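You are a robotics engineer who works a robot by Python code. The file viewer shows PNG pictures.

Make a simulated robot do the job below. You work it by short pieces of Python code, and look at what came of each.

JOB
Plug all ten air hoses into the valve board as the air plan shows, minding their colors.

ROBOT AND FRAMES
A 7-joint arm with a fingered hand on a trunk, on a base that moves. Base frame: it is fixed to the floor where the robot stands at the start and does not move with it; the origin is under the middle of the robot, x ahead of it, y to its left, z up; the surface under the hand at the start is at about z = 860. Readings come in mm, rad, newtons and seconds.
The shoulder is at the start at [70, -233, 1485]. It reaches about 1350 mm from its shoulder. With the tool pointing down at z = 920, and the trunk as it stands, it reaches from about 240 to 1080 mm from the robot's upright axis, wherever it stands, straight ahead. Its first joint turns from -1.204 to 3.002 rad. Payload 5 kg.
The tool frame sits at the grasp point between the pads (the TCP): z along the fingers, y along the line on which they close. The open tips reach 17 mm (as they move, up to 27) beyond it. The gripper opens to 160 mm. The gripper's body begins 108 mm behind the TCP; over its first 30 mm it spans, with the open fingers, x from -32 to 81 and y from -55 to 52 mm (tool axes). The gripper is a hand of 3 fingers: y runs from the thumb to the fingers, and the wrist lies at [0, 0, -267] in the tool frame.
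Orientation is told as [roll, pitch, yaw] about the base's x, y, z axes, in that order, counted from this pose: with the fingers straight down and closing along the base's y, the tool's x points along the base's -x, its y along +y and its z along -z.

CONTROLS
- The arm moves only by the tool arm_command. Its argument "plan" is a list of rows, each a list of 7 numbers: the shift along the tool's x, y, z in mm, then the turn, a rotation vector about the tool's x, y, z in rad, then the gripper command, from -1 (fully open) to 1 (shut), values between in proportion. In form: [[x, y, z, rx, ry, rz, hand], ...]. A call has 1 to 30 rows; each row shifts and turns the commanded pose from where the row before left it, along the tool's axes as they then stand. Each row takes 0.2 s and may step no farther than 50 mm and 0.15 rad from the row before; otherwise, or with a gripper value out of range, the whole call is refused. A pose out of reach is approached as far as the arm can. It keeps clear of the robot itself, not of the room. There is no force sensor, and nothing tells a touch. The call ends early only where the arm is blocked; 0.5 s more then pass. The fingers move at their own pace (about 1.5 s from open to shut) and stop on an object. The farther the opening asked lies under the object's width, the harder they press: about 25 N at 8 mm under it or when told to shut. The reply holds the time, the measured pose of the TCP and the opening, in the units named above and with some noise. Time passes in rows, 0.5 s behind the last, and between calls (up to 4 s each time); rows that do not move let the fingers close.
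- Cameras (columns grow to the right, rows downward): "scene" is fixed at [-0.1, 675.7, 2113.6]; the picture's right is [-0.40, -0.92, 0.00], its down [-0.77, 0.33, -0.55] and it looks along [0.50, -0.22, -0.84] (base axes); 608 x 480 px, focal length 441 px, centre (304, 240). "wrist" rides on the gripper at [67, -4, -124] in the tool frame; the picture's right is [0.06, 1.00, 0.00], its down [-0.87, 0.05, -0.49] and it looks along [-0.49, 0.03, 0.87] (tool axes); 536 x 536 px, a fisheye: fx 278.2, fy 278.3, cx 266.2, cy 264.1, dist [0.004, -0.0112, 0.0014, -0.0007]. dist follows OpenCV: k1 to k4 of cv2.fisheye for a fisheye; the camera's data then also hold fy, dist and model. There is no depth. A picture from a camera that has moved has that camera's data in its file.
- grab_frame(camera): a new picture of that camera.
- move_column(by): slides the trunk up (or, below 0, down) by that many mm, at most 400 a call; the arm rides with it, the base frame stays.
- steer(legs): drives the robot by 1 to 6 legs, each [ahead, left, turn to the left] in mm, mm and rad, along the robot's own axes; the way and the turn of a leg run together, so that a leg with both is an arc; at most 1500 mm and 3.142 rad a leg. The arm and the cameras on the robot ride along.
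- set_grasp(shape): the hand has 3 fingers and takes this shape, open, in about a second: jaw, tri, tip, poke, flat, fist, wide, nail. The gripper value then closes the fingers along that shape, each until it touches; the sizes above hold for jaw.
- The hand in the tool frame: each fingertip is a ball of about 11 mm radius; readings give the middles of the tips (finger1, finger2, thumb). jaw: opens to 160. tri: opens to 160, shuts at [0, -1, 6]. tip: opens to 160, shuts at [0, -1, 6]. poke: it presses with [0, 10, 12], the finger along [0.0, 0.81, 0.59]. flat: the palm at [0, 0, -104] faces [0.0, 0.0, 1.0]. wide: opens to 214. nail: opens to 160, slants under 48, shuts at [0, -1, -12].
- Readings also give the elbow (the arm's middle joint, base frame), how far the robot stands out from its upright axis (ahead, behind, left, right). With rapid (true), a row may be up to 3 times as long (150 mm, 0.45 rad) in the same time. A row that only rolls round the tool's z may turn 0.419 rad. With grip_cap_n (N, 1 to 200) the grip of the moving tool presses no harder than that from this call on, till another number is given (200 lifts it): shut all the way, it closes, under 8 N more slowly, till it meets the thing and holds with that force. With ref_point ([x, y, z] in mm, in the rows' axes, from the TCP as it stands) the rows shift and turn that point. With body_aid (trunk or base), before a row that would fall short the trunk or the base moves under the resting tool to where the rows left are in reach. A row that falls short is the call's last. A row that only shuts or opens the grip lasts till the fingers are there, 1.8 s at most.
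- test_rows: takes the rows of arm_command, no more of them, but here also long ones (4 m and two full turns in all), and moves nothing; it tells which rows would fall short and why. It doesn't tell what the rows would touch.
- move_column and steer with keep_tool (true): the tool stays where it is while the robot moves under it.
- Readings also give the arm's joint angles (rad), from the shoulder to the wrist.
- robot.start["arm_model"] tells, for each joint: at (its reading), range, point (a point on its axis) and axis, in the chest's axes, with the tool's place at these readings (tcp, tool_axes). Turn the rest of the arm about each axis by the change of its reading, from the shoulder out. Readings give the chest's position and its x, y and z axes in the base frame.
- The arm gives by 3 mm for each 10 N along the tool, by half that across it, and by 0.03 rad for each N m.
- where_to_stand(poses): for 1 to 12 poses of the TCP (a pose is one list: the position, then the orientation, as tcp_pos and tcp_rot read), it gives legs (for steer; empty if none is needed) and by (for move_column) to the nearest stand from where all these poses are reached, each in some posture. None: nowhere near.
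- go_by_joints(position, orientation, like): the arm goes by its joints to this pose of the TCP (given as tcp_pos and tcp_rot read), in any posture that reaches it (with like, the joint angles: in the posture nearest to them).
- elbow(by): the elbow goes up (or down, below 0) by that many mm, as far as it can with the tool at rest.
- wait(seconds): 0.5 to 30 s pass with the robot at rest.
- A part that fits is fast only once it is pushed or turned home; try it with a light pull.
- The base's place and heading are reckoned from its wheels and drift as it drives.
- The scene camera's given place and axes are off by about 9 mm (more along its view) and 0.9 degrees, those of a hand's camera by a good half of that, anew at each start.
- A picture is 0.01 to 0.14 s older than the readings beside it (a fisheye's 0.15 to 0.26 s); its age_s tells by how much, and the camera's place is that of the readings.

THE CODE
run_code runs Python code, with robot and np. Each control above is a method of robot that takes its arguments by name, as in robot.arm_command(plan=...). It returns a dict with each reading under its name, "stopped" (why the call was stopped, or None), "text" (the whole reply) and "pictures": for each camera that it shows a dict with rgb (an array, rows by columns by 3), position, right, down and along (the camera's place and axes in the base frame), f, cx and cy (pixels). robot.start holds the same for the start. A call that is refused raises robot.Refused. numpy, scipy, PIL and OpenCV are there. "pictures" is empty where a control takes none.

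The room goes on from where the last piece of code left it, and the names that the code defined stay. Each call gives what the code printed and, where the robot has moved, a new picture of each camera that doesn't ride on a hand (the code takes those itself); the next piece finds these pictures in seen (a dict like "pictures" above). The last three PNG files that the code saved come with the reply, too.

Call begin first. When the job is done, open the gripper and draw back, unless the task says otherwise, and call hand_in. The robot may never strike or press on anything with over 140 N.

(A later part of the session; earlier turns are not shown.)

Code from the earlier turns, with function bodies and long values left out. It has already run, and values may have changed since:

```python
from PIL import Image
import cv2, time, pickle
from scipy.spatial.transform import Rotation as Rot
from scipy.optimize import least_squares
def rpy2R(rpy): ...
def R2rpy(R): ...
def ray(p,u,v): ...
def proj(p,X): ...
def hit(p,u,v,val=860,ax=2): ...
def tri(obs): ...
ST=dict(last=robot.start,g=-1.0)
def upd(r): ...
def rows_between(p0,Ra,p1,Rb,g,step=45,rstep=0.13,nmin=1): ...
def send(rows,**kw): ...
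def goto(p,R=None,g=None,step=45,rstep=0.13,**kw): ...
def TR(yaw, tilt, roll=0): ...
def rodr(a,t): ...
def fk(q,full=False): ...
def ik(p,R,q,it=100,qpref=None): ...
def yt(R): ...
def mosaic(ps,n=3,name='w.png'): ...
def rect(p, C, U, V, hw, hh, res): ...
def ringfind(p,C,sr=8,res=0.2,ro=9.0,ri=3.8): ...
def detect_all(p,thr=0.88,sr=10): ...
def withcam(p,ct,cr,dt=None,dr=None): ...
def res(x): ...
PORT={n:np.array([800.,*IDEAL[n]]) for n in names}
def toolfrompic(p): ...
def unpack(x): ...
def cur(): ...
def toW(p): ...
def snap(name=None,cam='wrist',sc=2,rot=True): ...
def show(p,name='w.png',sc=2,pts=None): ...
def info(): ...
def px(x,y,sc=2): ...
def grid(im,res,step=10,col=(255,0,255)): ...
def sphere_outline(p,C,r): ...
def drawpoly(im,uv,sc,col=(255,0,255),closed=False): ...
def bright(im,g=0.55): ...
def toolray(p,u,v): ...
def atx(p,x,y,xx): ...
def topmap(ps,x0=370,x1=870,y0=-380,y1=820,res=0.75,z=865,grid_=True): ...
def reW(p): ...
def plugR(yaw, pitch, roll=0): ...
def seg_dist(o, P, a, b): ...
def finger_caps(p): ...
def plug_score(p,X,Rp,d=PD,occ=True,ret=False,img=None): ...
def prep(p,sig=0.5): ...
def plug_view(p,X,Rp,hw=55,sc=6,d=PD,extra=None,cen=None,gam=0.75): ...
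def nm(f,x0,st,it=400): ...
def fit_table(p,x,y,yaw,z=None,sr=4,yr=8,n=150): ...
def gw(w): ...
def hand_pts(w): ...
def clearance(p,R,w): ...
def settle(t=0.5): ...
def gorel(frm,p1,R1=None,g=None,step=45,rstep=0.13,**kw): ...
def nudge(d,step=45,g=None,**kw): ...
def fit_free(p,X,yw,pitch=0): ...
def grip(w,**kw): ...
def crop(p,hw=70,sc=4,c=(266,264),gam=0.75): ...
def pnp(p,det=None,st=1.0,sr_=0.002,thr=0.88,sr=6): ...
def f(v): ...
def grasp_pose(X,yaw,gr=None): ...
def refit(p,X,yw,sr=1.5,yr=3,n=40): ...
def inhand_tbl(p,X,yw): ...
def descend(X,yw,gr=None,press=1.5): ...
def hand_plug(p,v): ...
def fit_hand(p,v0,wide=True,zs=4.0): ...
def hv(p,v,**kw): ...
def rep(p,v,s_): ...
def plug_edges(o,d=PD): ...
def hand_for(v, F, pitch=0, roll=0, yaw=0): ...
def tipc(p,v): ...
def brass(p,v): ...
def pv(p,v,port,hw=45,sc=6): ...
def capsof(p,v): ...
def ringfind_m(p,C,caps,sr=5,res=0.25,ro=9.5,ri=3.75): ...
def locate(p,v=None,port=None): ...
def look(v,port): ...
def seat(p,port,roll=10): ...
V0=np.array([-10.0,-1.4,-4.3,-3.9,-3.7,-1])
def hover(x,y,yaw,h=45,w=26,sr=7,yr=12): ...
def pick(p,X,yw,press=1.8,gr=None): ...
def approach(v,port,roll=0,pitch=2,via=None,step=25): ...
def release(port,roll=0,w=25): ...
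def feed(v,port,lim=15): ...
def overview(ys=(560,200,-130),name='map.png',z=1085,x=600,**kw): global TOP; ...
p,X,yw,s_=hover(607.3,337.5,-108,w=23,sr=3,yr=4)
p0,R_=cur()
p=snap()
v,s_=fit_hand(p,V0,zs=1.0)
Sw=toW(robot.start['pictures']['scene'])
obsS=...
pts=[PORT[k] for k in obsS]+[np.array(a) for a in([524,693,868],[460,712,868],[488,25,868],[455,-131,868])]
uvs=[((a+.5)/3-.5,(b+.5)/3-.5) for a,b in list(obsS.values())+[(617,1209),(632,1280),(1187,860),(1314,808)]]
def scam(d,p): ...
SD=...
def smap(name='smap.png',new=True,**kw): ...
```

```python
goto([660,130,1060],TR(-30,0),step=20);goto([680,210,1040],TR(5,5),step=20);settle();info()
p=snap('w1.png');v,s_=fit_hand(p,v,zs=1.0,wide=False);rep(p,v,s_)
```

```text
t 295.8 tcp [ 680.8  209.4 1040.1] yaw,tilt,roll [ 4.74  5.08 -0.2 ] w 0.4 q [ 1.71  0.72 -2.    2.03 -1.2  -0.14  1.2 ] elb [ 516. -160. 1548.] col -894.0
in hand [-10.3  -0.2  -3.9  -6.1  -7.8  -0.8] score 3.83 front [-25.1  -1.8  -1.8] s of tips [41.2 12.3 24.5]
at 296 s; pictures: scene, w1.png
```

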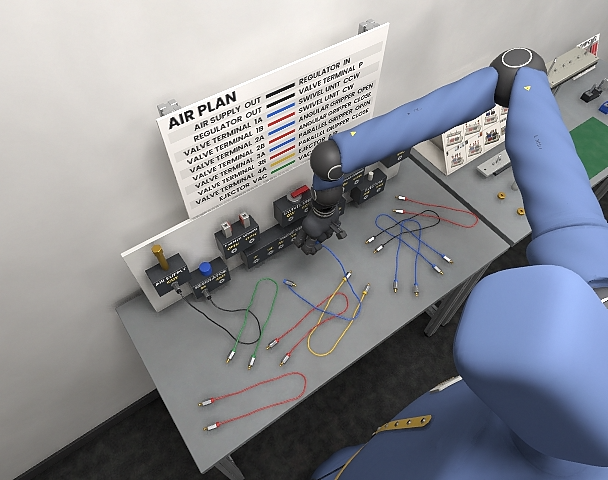

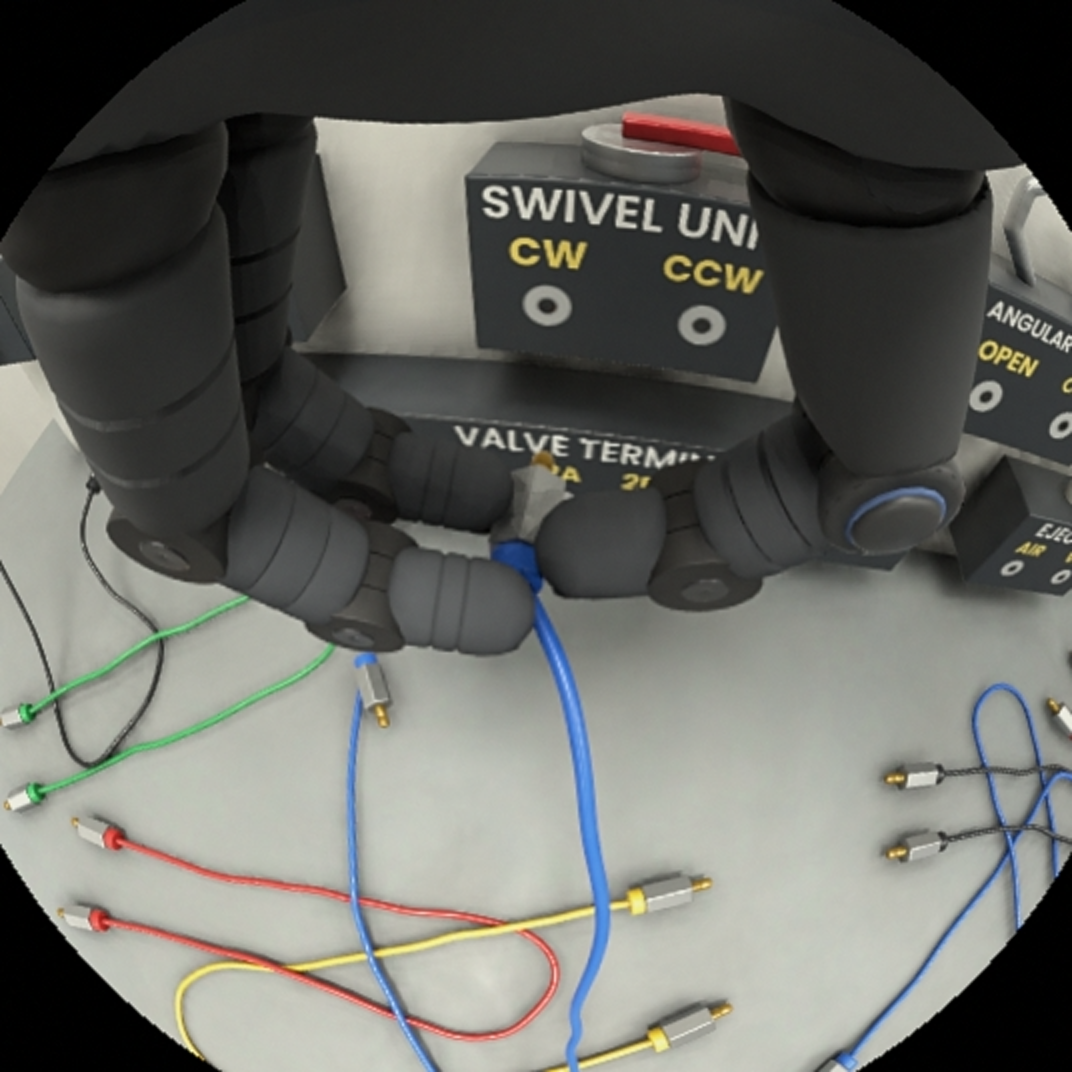

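```python
goto([520,260,1250],TR(5,0),step=25);info()
goto([470,270,1330],step=12);settle();info();smap('s1.png',y0=-100,y1=600)
goto([450,270,1375],step=8);settle();info();smap('s2.png',y0=-100,y1=600)
```

```text
t 298.5 tcp [ 520.3  260.3 1249.6] yaw,tilt,roll [5.27 0.1  0.03] w 0.4 q [ 2.16  0.67 -1.98  2.4  -1.23  0.28  1.61] elb [ 461. -140. 1739.] col -886.0
t 302.0 tcp [ 470.5  269.  1330.6] yaw,tilt,roll [ 5.22 -0.13 -0.03] w 0.4 q [ 2.31  0.69 -1.85  2.48 -1.25  0.5   1.71] elb [ 420. -144. 1785.] col -878.0
t 304.6 tcp [ 448.9  269.8 1375.8] yaw,tilt,roll [ 5.22 -0.13 -0.03] w 0.1 q [ 2.38  0.7  -1.8   2.49 -1.25  0.61  1.73] elb [ 389. -152. 1810.] col -878.0
at 305 s; pictures: scene, s1.png, s2.png
```

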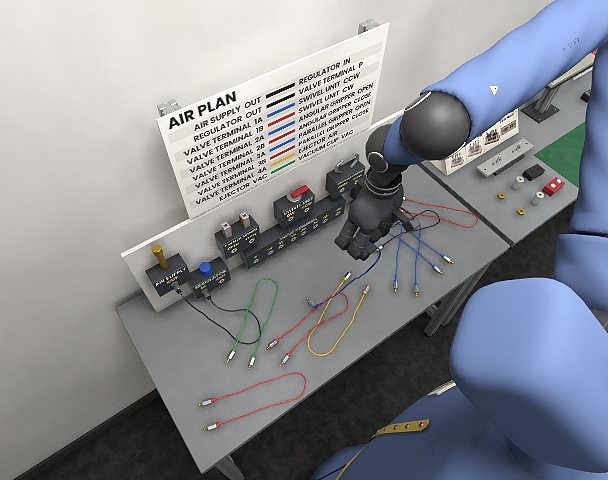

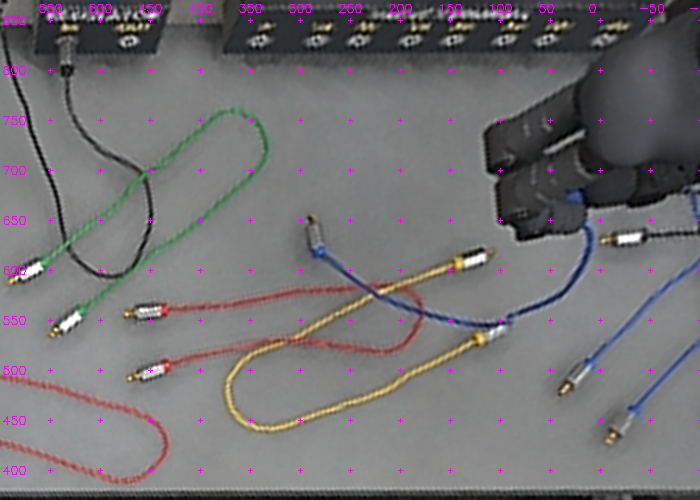

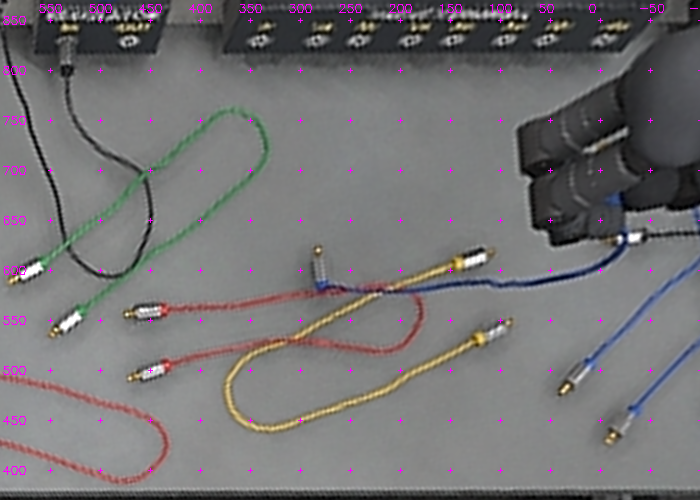

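```python
goto([490,255,1200],step=20);goto([600,225,1020],TR(5,5),step=20);settle()
p=snap();v,s_=fit_hand(p,v,zs=1.0,wide=False);rep(p,v,s_);a=hv(p,v,hw=45)
port='2A';p,e=approach(v,port,0,1,via=[([700,212,935],None)])
Image.fromarray(np.hstack([a,pv(p,v,port)])).save('w1.png')
```

```text
in hand [-10.6   0.   -3.7  -6.3  -7.8  -0.5] score 3.83 front [-25.3  -1.6  -1.7] s of tips [41.5 12.5 24.7]
clearance at home (-0.2, array([-15.,  15.,   6.]))
t 313.5 tcp [738.3 210.2 915.2] yaw,tilt,roll [ 6.32  8.69 -1.05] w 0.1 q [ 1.67  0.61 -2.2   1.85 -0.94 -0.22  1.08] elb [ 547. -112. 1511.] col -878.0
tip-port [-23.7   1.2   0.2] yaw/pitch [0.1 1. ] brass [263.9 305.8] 79 ['1B', '2A', '2B', '4A'] w 0.1
tip-port [-10.    0.3  -0.2] yaw/pitch [0.1 1.1] brass [263.8 305.8] 66 ['2A', '2B', '4A'] w 0.1
at 315 s; pictures: scene, w1.png
```

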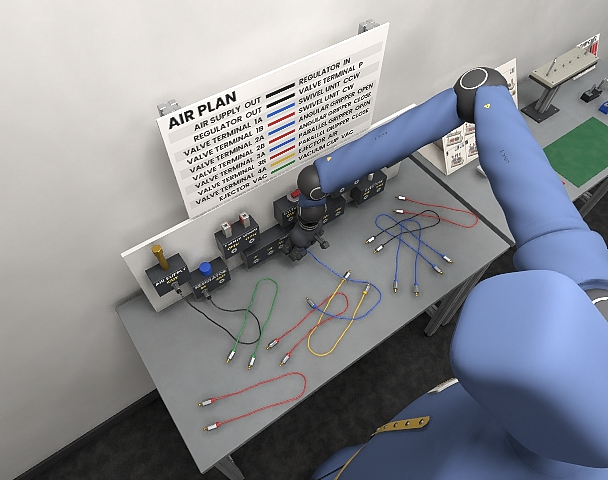

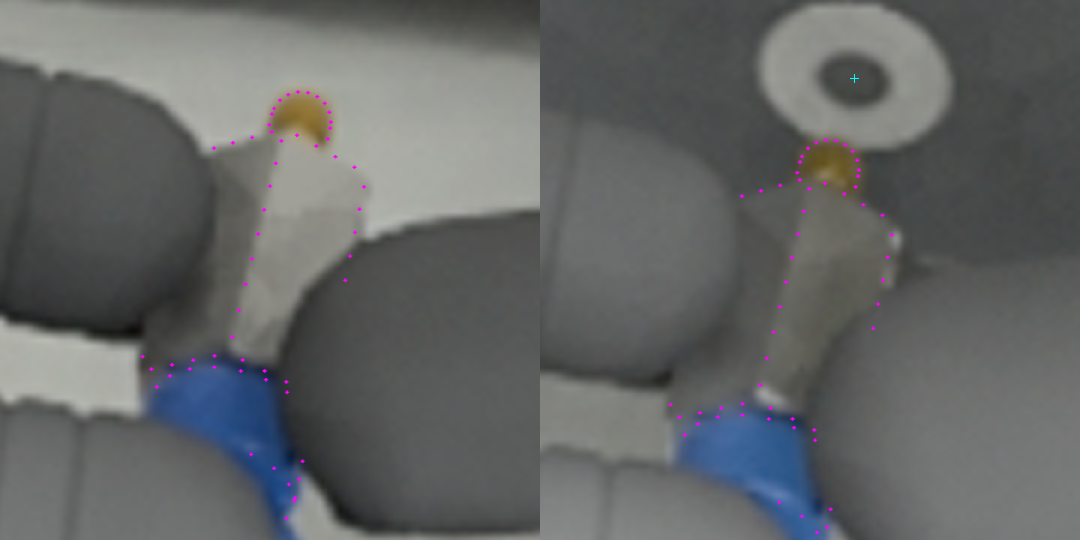

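```python
ok,cmd=feed(v,port)
if ok: release(port,0);goto([680,120,1050]);smap()
```

```text
tip-port [-10.    0.3  -0.2] yaw/pitch [0.1 1.1] brass [263.9 305.7] 66 ['2A', '2B', '4A'] w 0.1
tip-port [-2.1 -1.7  0. ] yaw/pitch [0. 1.] brass [263.9 306.3] 69 ['2A', '2B', '4A'] w 0.1
tip-port [-2.6  0.3  1.3] yaw/pitch [0.2 0.9] brass [263.8 306.2] 69 ['2A', '4A'] w 0.1
tip-port [-2.4 -0.1 -0.3] yaw/pitch [0.1 1. ] brass [263.7 307. ] 76 ['2A', '2B', '4A'] w 0.1
tip-port [-0.4  0.6  0.4] yaw/pitch [0.1 1. ] brass [263.7 306.7] 78 ['2A'] w 0.1
tip-port [2.7 0.4 0.2] yaw/pitch [0.1 1. ] brass [263.4 304.9] 65 ['2A', '3B'] w 0.0
tip-port [4.  0.5 0.3] yaw/pitch [0. 1.] brass [263.2 304.2] 51 ['2A', '3B'] w 0.0
tip-port [6.1 0.8 0.3] yaw/pitch [0. 1.] brass [262.2 302.6] 6 ['2A', '3B'] w 0.0
tip-port [7.6 0.7 0.1] yaw/pitch [0.1 0.9] brass [0. 0.] 0 ['2A', '3B'] w 0.0
tip-port [ 8.6  0.4 -0.3] yaw/pitch [0.1 0.9] brass [0. 0.] 0 ['2A', '3B'] w 0.0
tip-port [11.7  0.2 -0.2] yaw/pitch [0.1 0.9] brass [263.5 318. ] 0 ['2A', '3B'] w 0.0
tip-port [12.9  0.5 -0.2] yaw/pitch [0.2 0.9] brass [265.1 317.4] 7 ['2A', '3B'] w 0.0
cmd 16.6 ok True
tip-port [12.6  0.2 -0.1] yaw/pitch [0.1 1. ] brass [264.7 317.4] 7 ['2A', '3B'] w 0.0
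pull test True
grip 25 25.8 [[15.9, 23.9, -11.8], [-14.6, 23.3, -12.7], [0.0, -23.6, -13.4]]
2A seat dx,dy,yaw,pitch,roll [-1.   0.2  0.4 -3.4 56.6] 3.47
at 334 s; pictures: scene, feed.png, rel.png, smap.png
```

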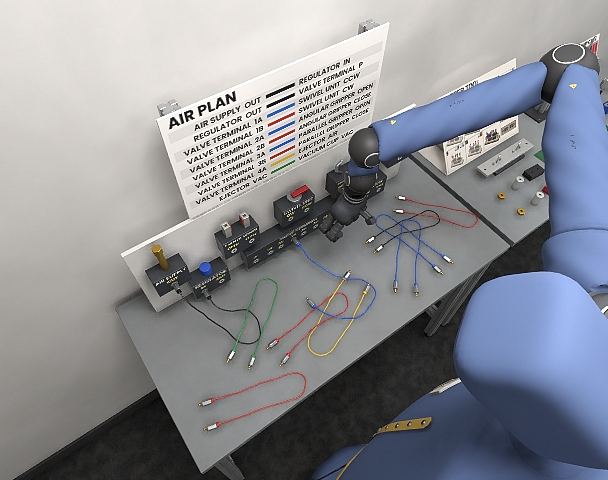

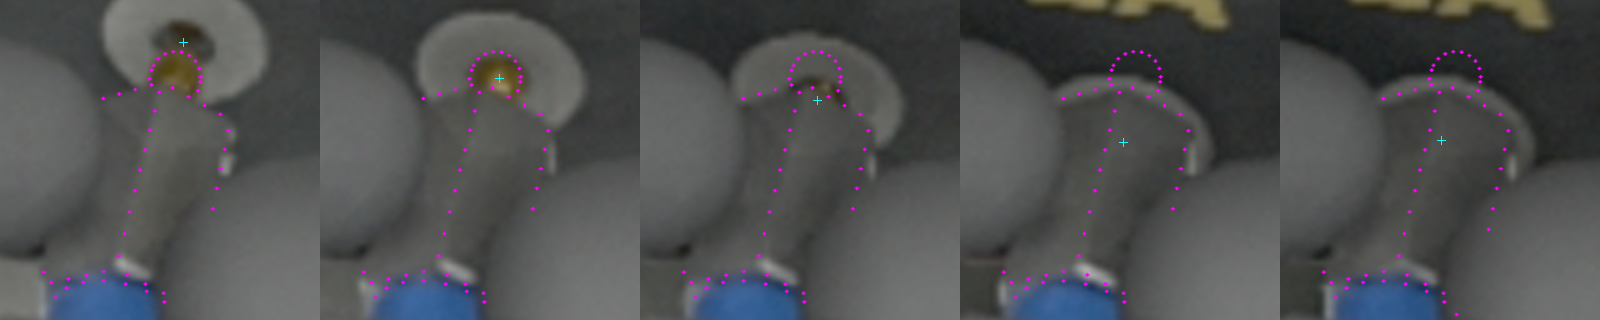

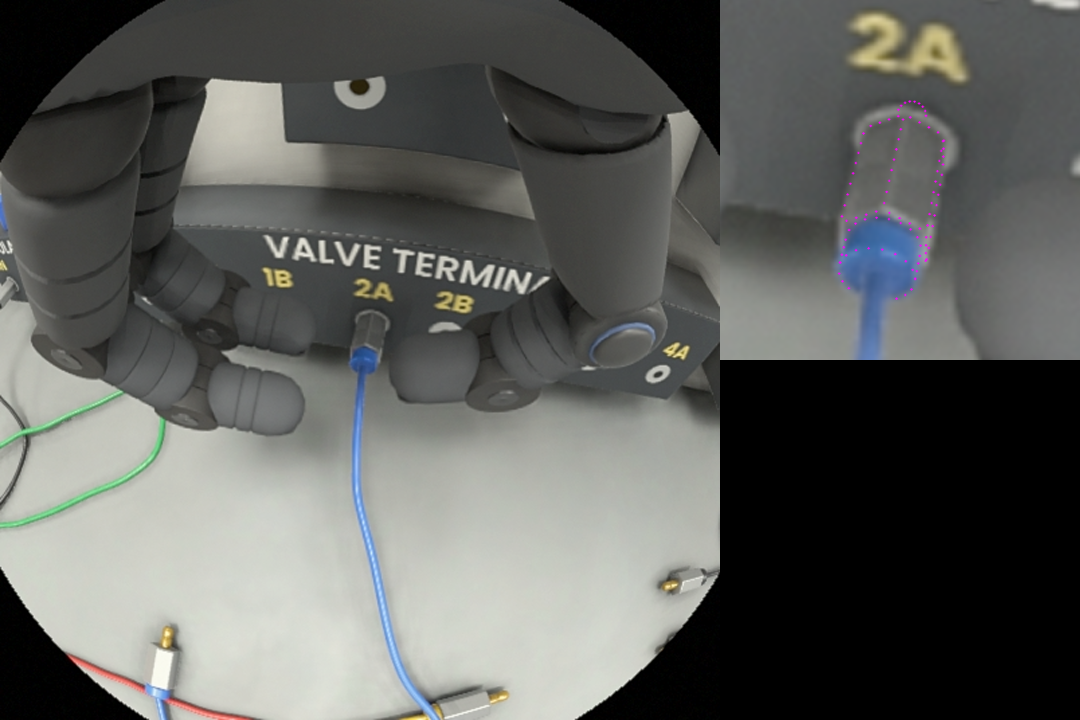

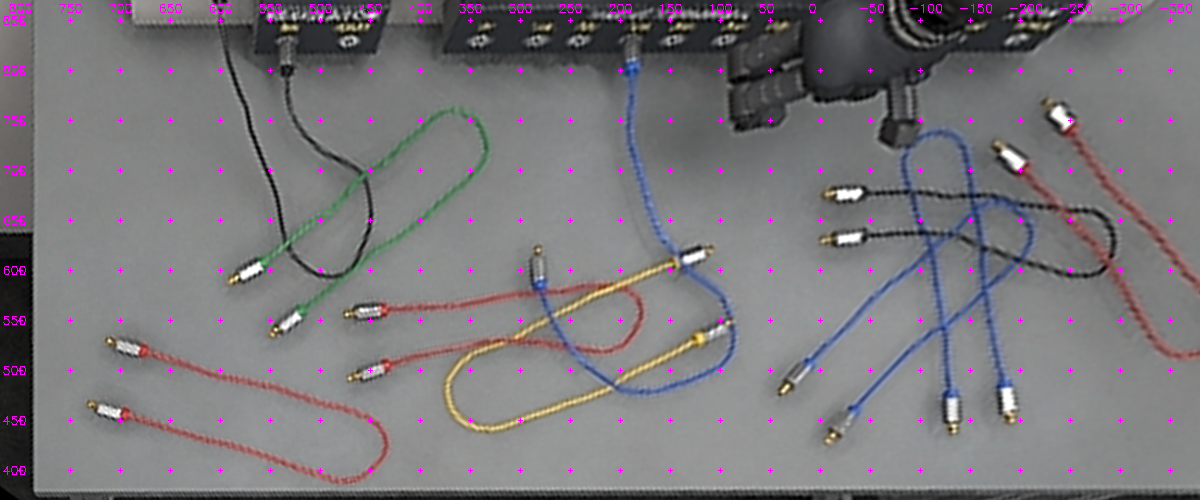

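```python
upd(robot.set_grasp(shape='tip'));ST['g']=-1
goto([660,-10,1000],TR(45,0),g=gw(30));goto([677,-27,925],TR(93,0,1));settle();info()
p=snap();Xa,ya,sa=fit_table(p,674,-22,92,sr=5,yr=6,n=200);Xb,yb,sb=fit_table(p,631,-22,96,sr=5,yr=6,n=200);print(Xa,ya,sa,Xb,yb,sb)
mid=(Xa+Xb)/2-13*plugR(94,0)[:,0]
tgt=mid+25*np.array([np.sin(np.radians(94)),-np.cos(np.radians(94)),0]);tgt[2]=878.5;print(tgt)
gorel(p['tcp'],tgt+[0,0,20],TR(94,0,1),step=10);nudge([0,0,-20],step=5);settle();a=crop(snap(),130,2)
for w in (45,60,75,88): grip(w)
b=crop(snap(),130,2);grip(70);nudge([0,0,50],step=15)
Image.fromarray(np.hstack([a,b])).save('w1.png')
```

```text
t 339.8 tcp [679.3 -28.9 924. ] yaw,tilt,roll [93.04 -0.49  0.76] w 29.7 q [ 1.62  0.99 -2.11  1.8  -1.09 -0.09 -0.83] elb [ 406. -270. 1493.] col -888.0
[675.403 -12.836 868.2  ] 92.28796039946647 3.8903281869360287 [630.381 -13.092 868.2  ] 96.12788297567903 4.296690125862291
[678.738 -24.189 878.5  ]
grip 45 44.4 [[14.9, 31.7, 7.4], [-14.9, 33.0, 6.9], [-0.1, -33.6, 3.7]]
grip 60 59.6 [[14.7, 40.1, 7.4], [-15.3, 40.5, 5.6], [0.2, -42.6, 5.8]]
grip 75 74.6 [[14.1, 47.8, 6.8], [-14.8, 47.2, 5.5], [-0.8, -49.7, 4.7]]
grip 88 89.4 [[14.9, 54.5, 7.7], [-15.5, 54.7, 5.6], [0.4, -58.0, 5.0]]
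grip 70 70.4 [[14.4, 44.8, 6.1], [-14.5, 45.5, 6.6], [0.1, -48.1, 4.3]]
at 352 s; pictures: scene, w1.png
```

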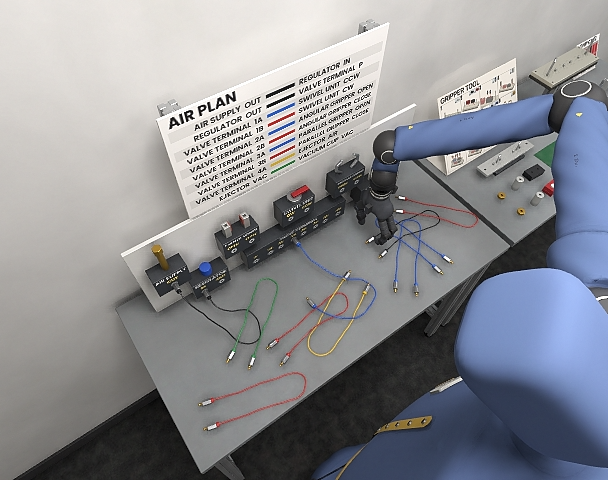

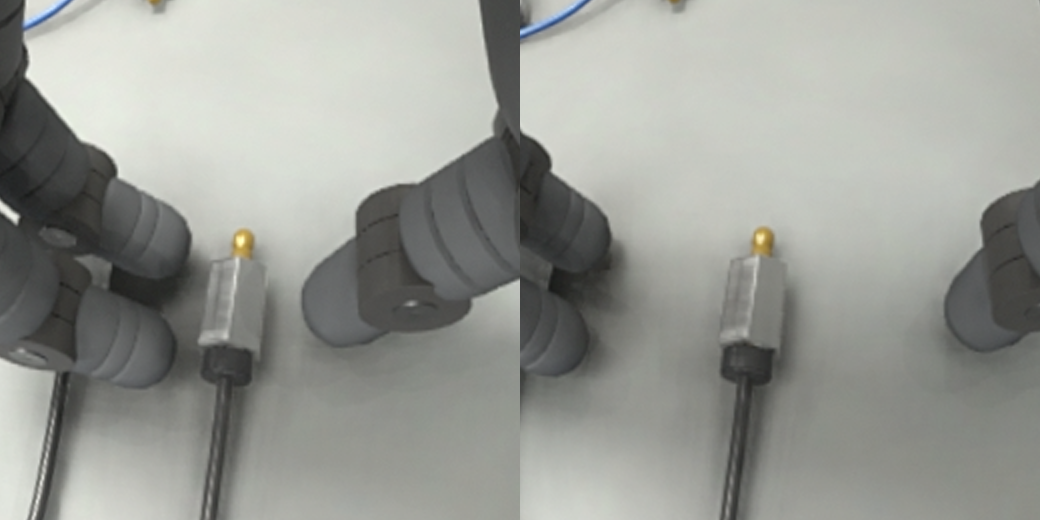

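```python
upd(robot.set_grasp(shape='nail'));ST['g']=-1
def pick(p,X,yw,press=1.8,gr=None):
    pg,Rg=grasp_pose(X,yw,gr)
    gorel(p['tcp'],pg+[0,0,16],Rg,step=12);settle()
    p=snap();X,yw,s_=refit(p,X,yw,2.5,6,100);X2,_,_=fit_free(p,X,yw);pg,Rg=grasp_pose(X,yw,gr);print('plug',X,round(yw,1),round(s_,2),'free z',round(X2[2],1))
    ims=[plug_view(p,X,plugR(yw,0),hw=50,sc=4)]
    gorel(p['tcp'],pg+[0,0,-press],Rg,step=5);settle();print('down z',round(cur()[0][2],1))
    grip(0,grip_cap_n=5);ims.append(crop(snap(),50,4,(266,280)))
    nudge([0,0,4],step=8);nudge([0,0,6],step=8);nudge([0,0,20],step=8)
    ST['g']=1.0;send([[0,0,0,0,0,0,1]],grip_cap_n=12);settle();grip(0,grip_cap_n=25);settle(1)
    p=snap();v,s_=fit_hand(p,V0,zs=1.0);rep(p,v,s_);ims.append(hv(p,v,hw=40,sc=5))
    Image.fromarray(np.hstack(ims)).save('pick.png');return v
V0=np.array([-10.2,-0.8,-4.4,-5.5,-5.5,0])
grip(24)
p,X,yw,s_=hover(675.8,-23,92,w=24,sr=3,yr=5)
Xb,yb,sb=fit_table(p,605,-22,96,sr=10,yr=20,n=600);print(Xb,yb,sb);show(p,'w1.png',sc=1,pts=[X,Xb])
if s_>3 and Xb[0]<615: v=pick(p,X,yw)
```

```text
grip 24 23.9 [[16.0, 22.6, -11.9], [-14.9, 21.9, -12.0], [0.2, -23.2, -12.7]]
t 357.7 tcp [677.6 -33.4 903.3] yaw,tilt,roll [102.97   0.14   1.06] w 24.2 q [ 1.59  1.   -2.1   1.78 -1.09 -0.08 -1.03] elb [ 405. -272. 1478.] col -880.0
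plug [675.627 -12.696 868.2  ] 91.7 3.52
[613.839 -19.826 868.2  ] 93.46160196489069 2.7661896453068318
plug [675.021 -11.973 868.2  ] 92.4 3.33 free z 866.9
down z 858.0
grip 0 8.5 [[15.6, 8.1, -11.8], [-15.2, 15.3, -12.0], [0.1, -19.5, -13.6]]
grip 0 0.1 [[15.1, 3.9, -10.2], [-14.8, 13.2, -10.5], [0.2, -15.1, -12.1]]
in hand [-11.1  -1.5  -4.3  -4.5  -4.3   8. ] score 3.99 front [-26.   -2.7  -3.2] s of tips [41.5 13.1 25.8]
at 369 s; pictures: scene, w1.png, pick.png
```

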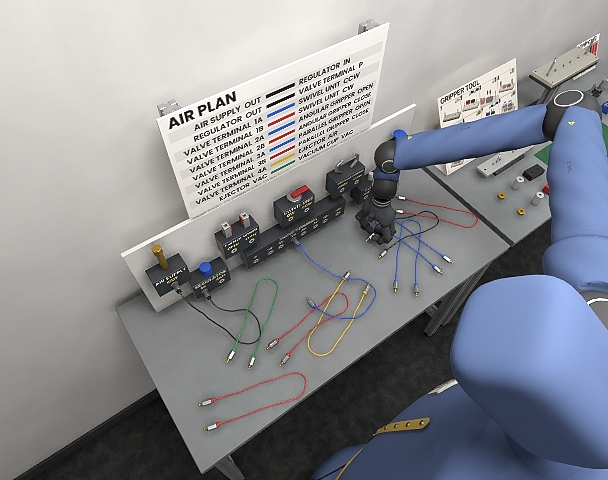

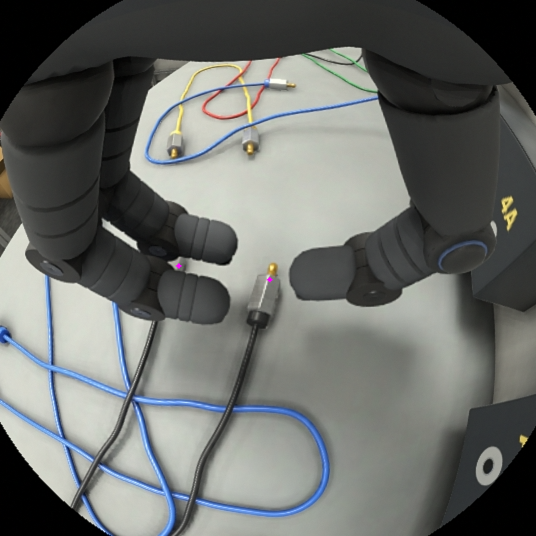

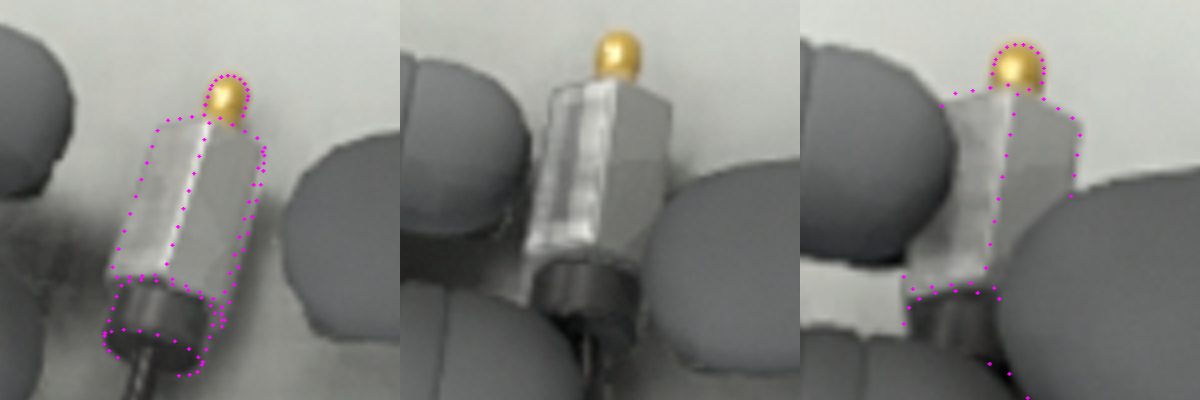

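```python
goto([660,60,1000],TR(90,0),step=12);goto([640,60,1200],TR(60,0),step=15);settle();info();smap('s1.png',y1=400)
goto([615,0,1400],TR(45,0),step=15);goto([610,-10,1490],step=10);settle(1);info()
```

```text
t 376.7 tcp [ 640.2   61.8 1200.9] yaw,tilt,roll [59.7  -0.4   0.01] w 0.1 q [ 2.13  0.96 -2.14  2.11 -1.33  0.21  0.06] elb [ 383. -254. 1658.] col -878.0
t 384.1 tcp [ 610.2  -11.4 1488.4] yaw,tilt,roll [44.92  0.18  0.3 ] w 0.1 q [ 2.79  0.86 -2.46  1.97 -1.47  0.69  0.03] elb [ 233. -225. 1844.] col -878.0
at 384 s; pictures: scene, s1.png
```

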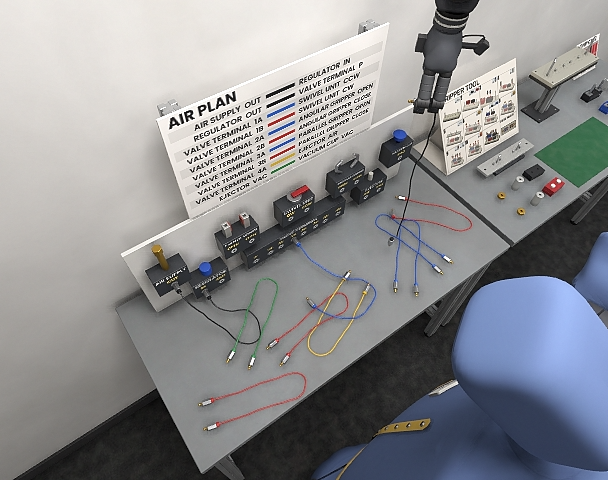

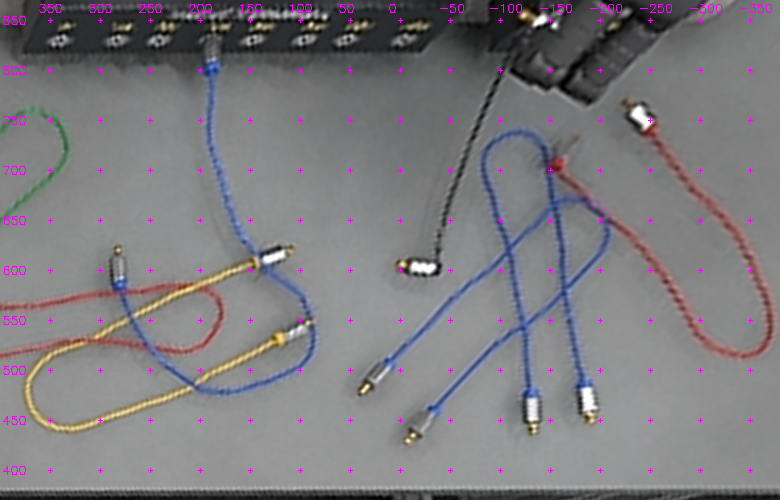

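```python
goto([630,240,1490],TR(10,0),step=12);goto([712,258,1490],TR(5,0),step=6);settle(3);info()
ps=[scam(SD,robot.grab_frame(camera='scene')['pictures']['scene'])];settle(0.5);ps.append(scam(SD,robot.grab_frame(camera='scene')['pictures']['scene']))
p=snap('w1.png',sc=1)
v,s_=fit_hand(p,v,zs=1.0,wide=False);rep(p,v,s_)
Image.fromarray(np.hstack([cv2.resize(q['rgb'][150:350,220:420],None,fx=3,fy=3,interpolation=cv2.INTER_CUBIC) for q in ps])).save('s1.png')
```

```text
t 400.5 tcp [ 713.   258.3 1488.7] yaw,tilt,roll [ 4.87  0.21 -0.32] w 0.1 q [ 2.5   0.47 -2.18  1.8  -1.29  0.75  1.11] elb [ 394.  -45. 1887.] col -878.0
in hand [-11.2  -1.9  -4.5  -3.5  -4.6  -1.2] score 3.45 front [-26.1  -2.8  -3.3] s of tips [41.6 13.  26.2]
at 403 s; pictures: scene, w1.png, s1.png
```

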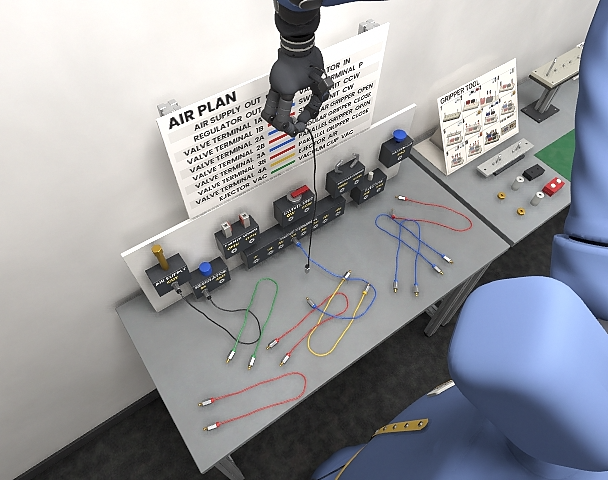

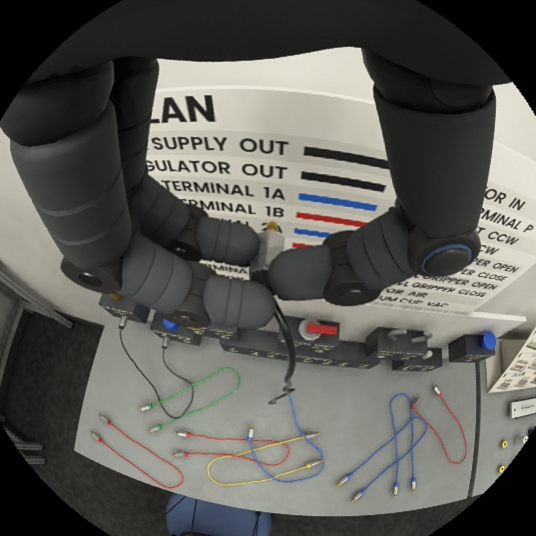

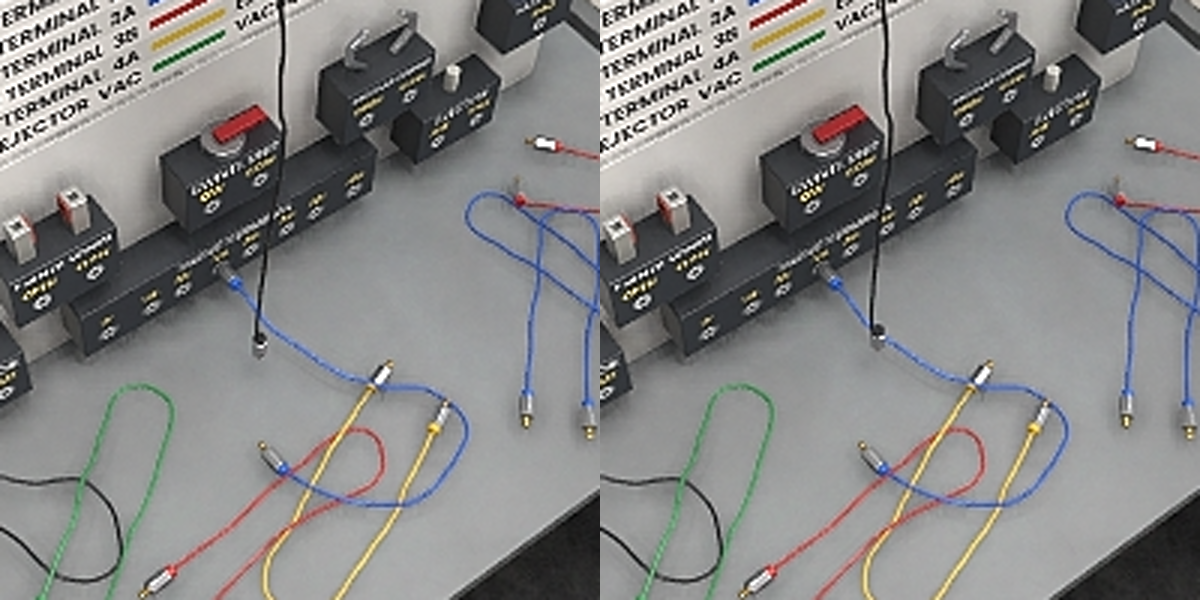

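```python
goto([720,275,1440],step=8);goto([720,330,1380],step=10);settle();smap('s1.png',y0=0,y1=700)
goto([700,420,1250],step=15);goto([640,470,1080],step=15);settle();info();smap('s2.png',y0=0,y1=700)
```

```text
t 418.2 tcp [ 639.9  469.2 1080.7] yaw,tilt,roll [ 4.99  0.21 -0.15] w 0.1 q [ 1.95  0.18 -2.15  1.95 -0.98  0.16  1.64] elb [ 595.  117. 1672.] col -878.0
at 418 s; pictures: scene, s1.png, s2.png
```

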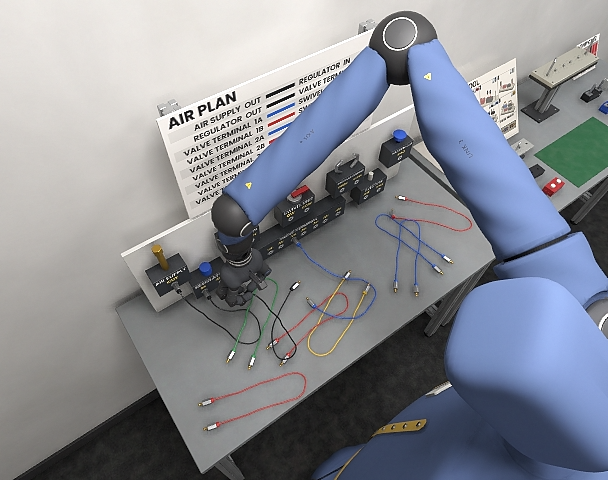

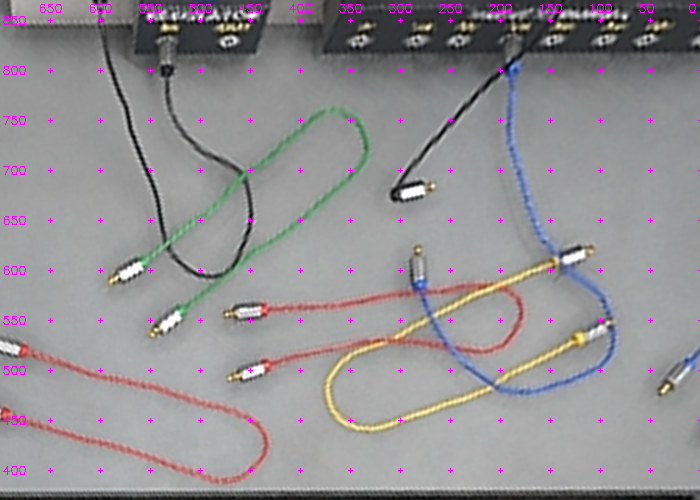

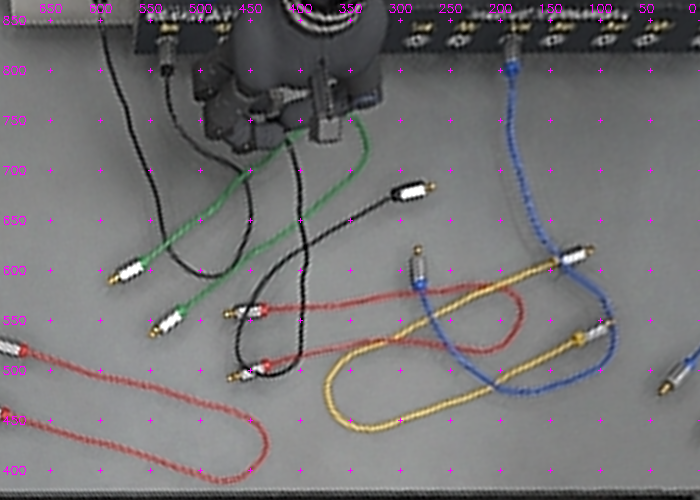

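```python
def recheck(v):
    p=snap();v2,s_=fit_hand(p,v,zs=0.7,wide=False);rep(p,v2,s_);return v2
def plug_in(v,port,roll,pitch=2,via=None):
    p,e=approach(v,port,roll,pitch,via)
    X,Rp=hand_plug(p,v);b,n=brass(p,v);d=b-proj(p,X+8.0*Rp[:,0]);print('brass offset',d.round(1))
    if n<30 or abs(d[0])>1.5 or abs(d[1])>3.5:
        Image.fromarray(pv(p,v,port)).save('w1.png');print('CHECK the grip');return False
    ok,cmd=feed(v,port)
    if ok: release(port,roll)
    return ok
v=recheck(v)
ok=plug_in(v,'REGout',6,2,via=[([705,480,945],None)])
if ok: goto([690,300,1020],TR(-20,0));goto([690,150,1080]);smap(y0=0,y1=700)
```

```text
in hand [-11.   -1.8  -4.6  -3.3  -4.2   1.5] score 3.41 front [-25.9  -2.7  -3.5] s of tips [41.3 12.7 25.9]
clearance at home (-0.1, array([-15.,  15.,   6.]))
t 422.2 tcp [738.3 480.  911.9] yaw,tilt,roll [3.38 6.43 5.55] w 0.1 q [ 1.64  0.21 -2.16  1.68 -0.88 -0.09  1.4 ] elb [ 630.  101. 1506.] col -882.0
tip-port [-25.   -1.4  -0.8] yaw/pitch [-0.2  1.9] brass [263.  309.5] 87 ['REGout', '1A'] w 0.1
tip-port [-10.9  -0.1   0.4] yaw/pitch [0.3 2. ] brass [263.1 309.3] 84 ['REGout'] w 0.1
brass offset [-0.3  2.2]
tip-port [-10.9  -0.1   0.4] yaw/pitch [0.3 2. ] brass [263.1 309.3] 84 ['REGout'] w 0.1
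tip-port [-2.9  0.3 -0.5] yaw/pitch [0.2 2.2] brass [263. 310.] 87 ['REGout'] w 0.1
tip-port [-0.1  0.3  0.4] yaw/pitch [0.2 2.2] brass [263.  309.9] 93 ['REGout'] w 0.1
tip-port [ 1.6  0.2 -0.1] yaw/pitch [0.4 2.1] brass [263.2 309.4] 86 ['REGout'] w 0.1
tip-port [ 2.8 -0.   1. ] yaw/pitch [0.3 2. ] brass [263.4 307.8] 62 ['REGout'] w 0.1
tip-port [ 5.9 -0.1  0.2] yaw/pitch [0.3 2.1] brass [264.  306.7] 23 ['REGout'] w 0.1
tip-port [7.1 0.2 0. ] yaw/pitch [0.3 1.9] brass [264.4 305.9] 4 ['REGout'] w 0.1
tip-port [ 7.7 -0.   0.5] yaw/pitch [0.4 1.9] brass [0. 0.] 0 ['REGout'] w 0.1
tip-port [10.8  0.1  0.3] yaw/pitch [0.3 2. ] brass [0. 0.] 0 ['REGout'] w 0.1
tip-port [12.6  0.   0.4] yaw/pitch [0.3 2.1] brass [264.5 320.6] 14 ['REGout'] w 0.1
cmd 16.1 ok True
tip-port [11.7  0.   1. ] yaw/pitch [0.2 2.1] brass [264.4 320.6] 13 ['REGout'] w 0.1
pull test True
grip 25 26.2 [[14.7, 22.4, -11.8], [-15.6, 22.9, -11.5], [0.2, -25.2, -12.7]]
REGout seat dx,dy,yaw,pitch,roll [-3.1  0.3 -0.  -5.8 63.4] 2.72
at 442 s; pictures: scene, feed.png, rel.png, smap.png
```

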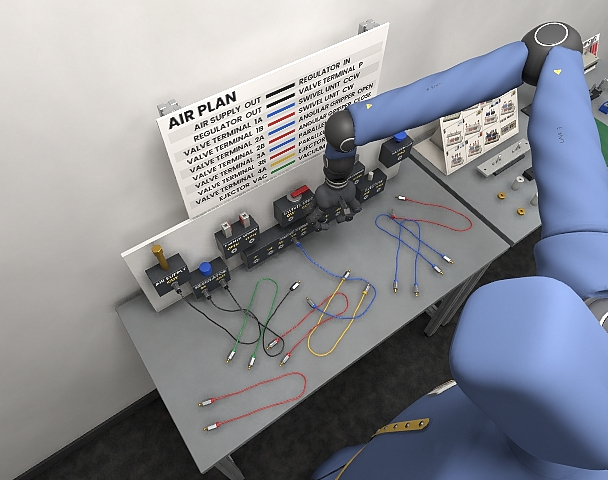

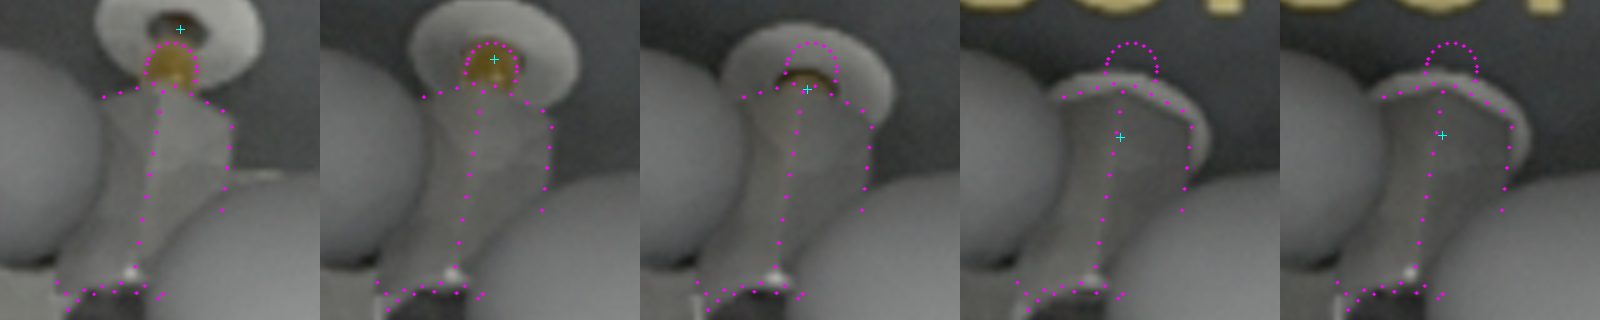

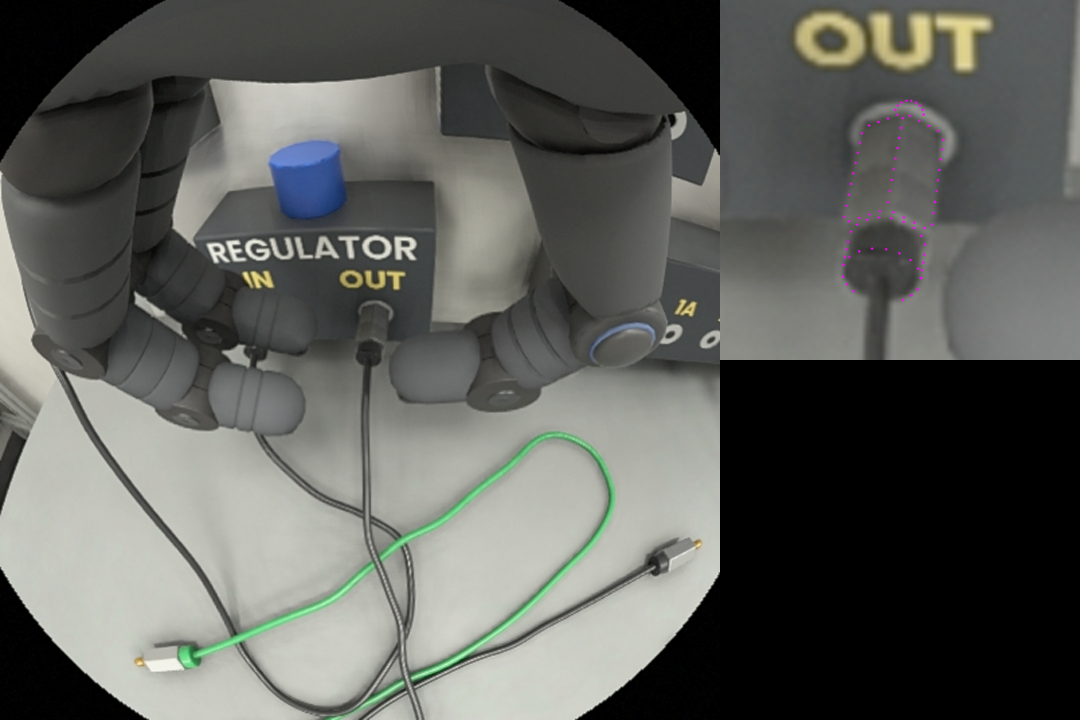

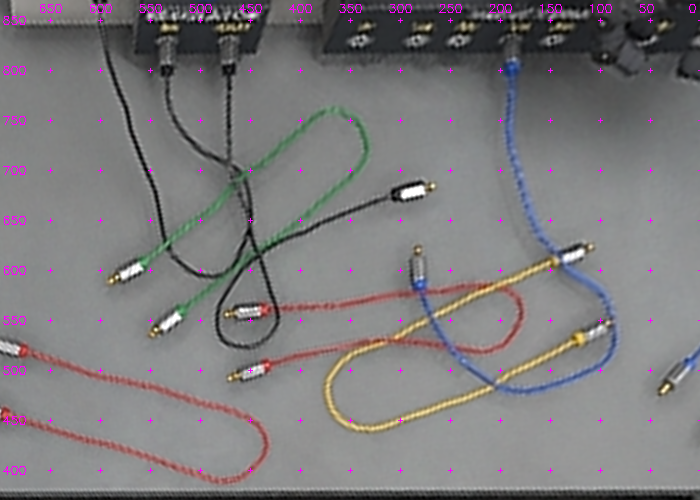

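```python
def topcheck(port,z=None):
    C=PORT[port];z=C[2]+55 if z is None else z
    pt=np.array([704,C[1]-7,z]);Rt=TR(180,-6);print(port,clearance(pt,Rt,25))
    goto(pt,Rt,step=30);settle();return snap()
def topview(p,port,res=0.2):
    return rect(p,PORT[port]+[-14,0,0],[0,-1,0],[-1,0,0],18,28,res)
goto([660,400,1080],TR(90,0));goto([660,470,1080],TR(175,0))
p1=topcheck('REGout',1000);info();show(p1,'w1.png',1)
goto([690,560,1110]);p2=topcheck('ASout',1110)
Image.fromarray(bright(np.hstack([topview(p1,'REGin',.12),topview(p1,'REGout',.12),topview(p2,'ASout',.12)]),0.7)).save('w2.png')
```

```text
REGout (30.7, array([  65.,   -4., -128.]))
t 450.3 tcp [ 702.6  470.7 1001.6] yaw,tilt,roll [179.72  -6.29   0.26] w 26.2 q [ 1.86  0.13 -2.24  1.83 -0.91  0.02 -1.48] elb [ 614.  146. 1624.] col -875.0
ASout (70.6, array([15., 24.,  6.]))
at 453 s; pictures: scene, w1.png, w2.png
```

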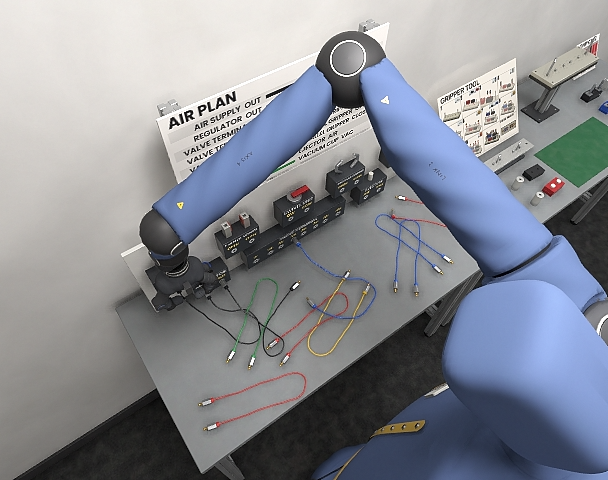

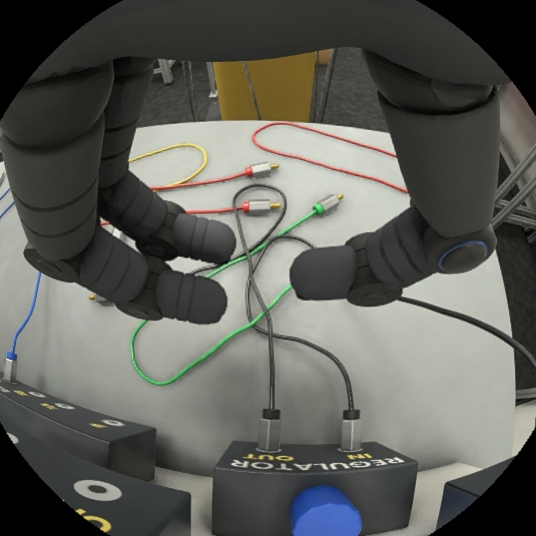

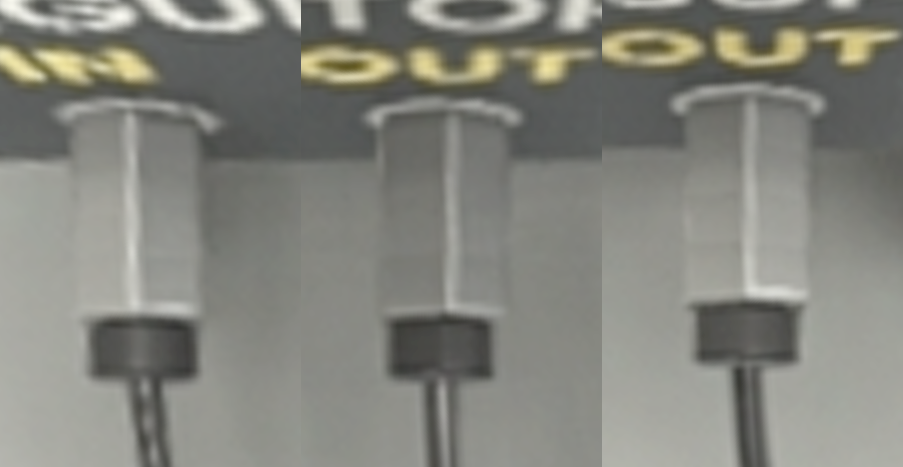

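```python
goto([640,450,1110],TR(90,0));goto([650,330,1050],TR(0,0));goto([670,300,980],TR(-65,0),g=gw(24))
p,X,yw,s_=hover(681,283,-80,w=24)
show(p,'w1.png',1,pts=[X])
if s_>3.2: v=pick(p,X,yw)
```

```text
t 462.6 tcp [679.4 296.6 904. ] yaw,tilt,roll [-68.99  -0.19   1.58] w 25.0 q [ 1.5   0.55 -1.95  1.86 -1.17 -0.19  2.49] elb [ 567.  -83. 1432.] col -871.0
plug [680.406 279.042 868.2  ] -78.6 3.97
plug [680.774 280.352 868.2  ] -79.1 3.57 free z 866.3
down z 858.1
grip 0 6.8 [[14.5, 6.3, -11.8], [-15.4, 16.4, -11.6], [-0.2, -20.6, -14.5]]
grip 0 0.0 [[15.4, -3.0, -15.3], [-15.7, 13.9, -11.9], [0.4, -12.6, -13.4]]
in hand [ -8.6  -4.7  -4.3 -10.8   8.1   9.5] score 3.66 front [-23.2  -7.5  -6.4] s of tips [37.2 10.5 21.1]
at 474 s; pictures: scene, w1.png, pick.png
```

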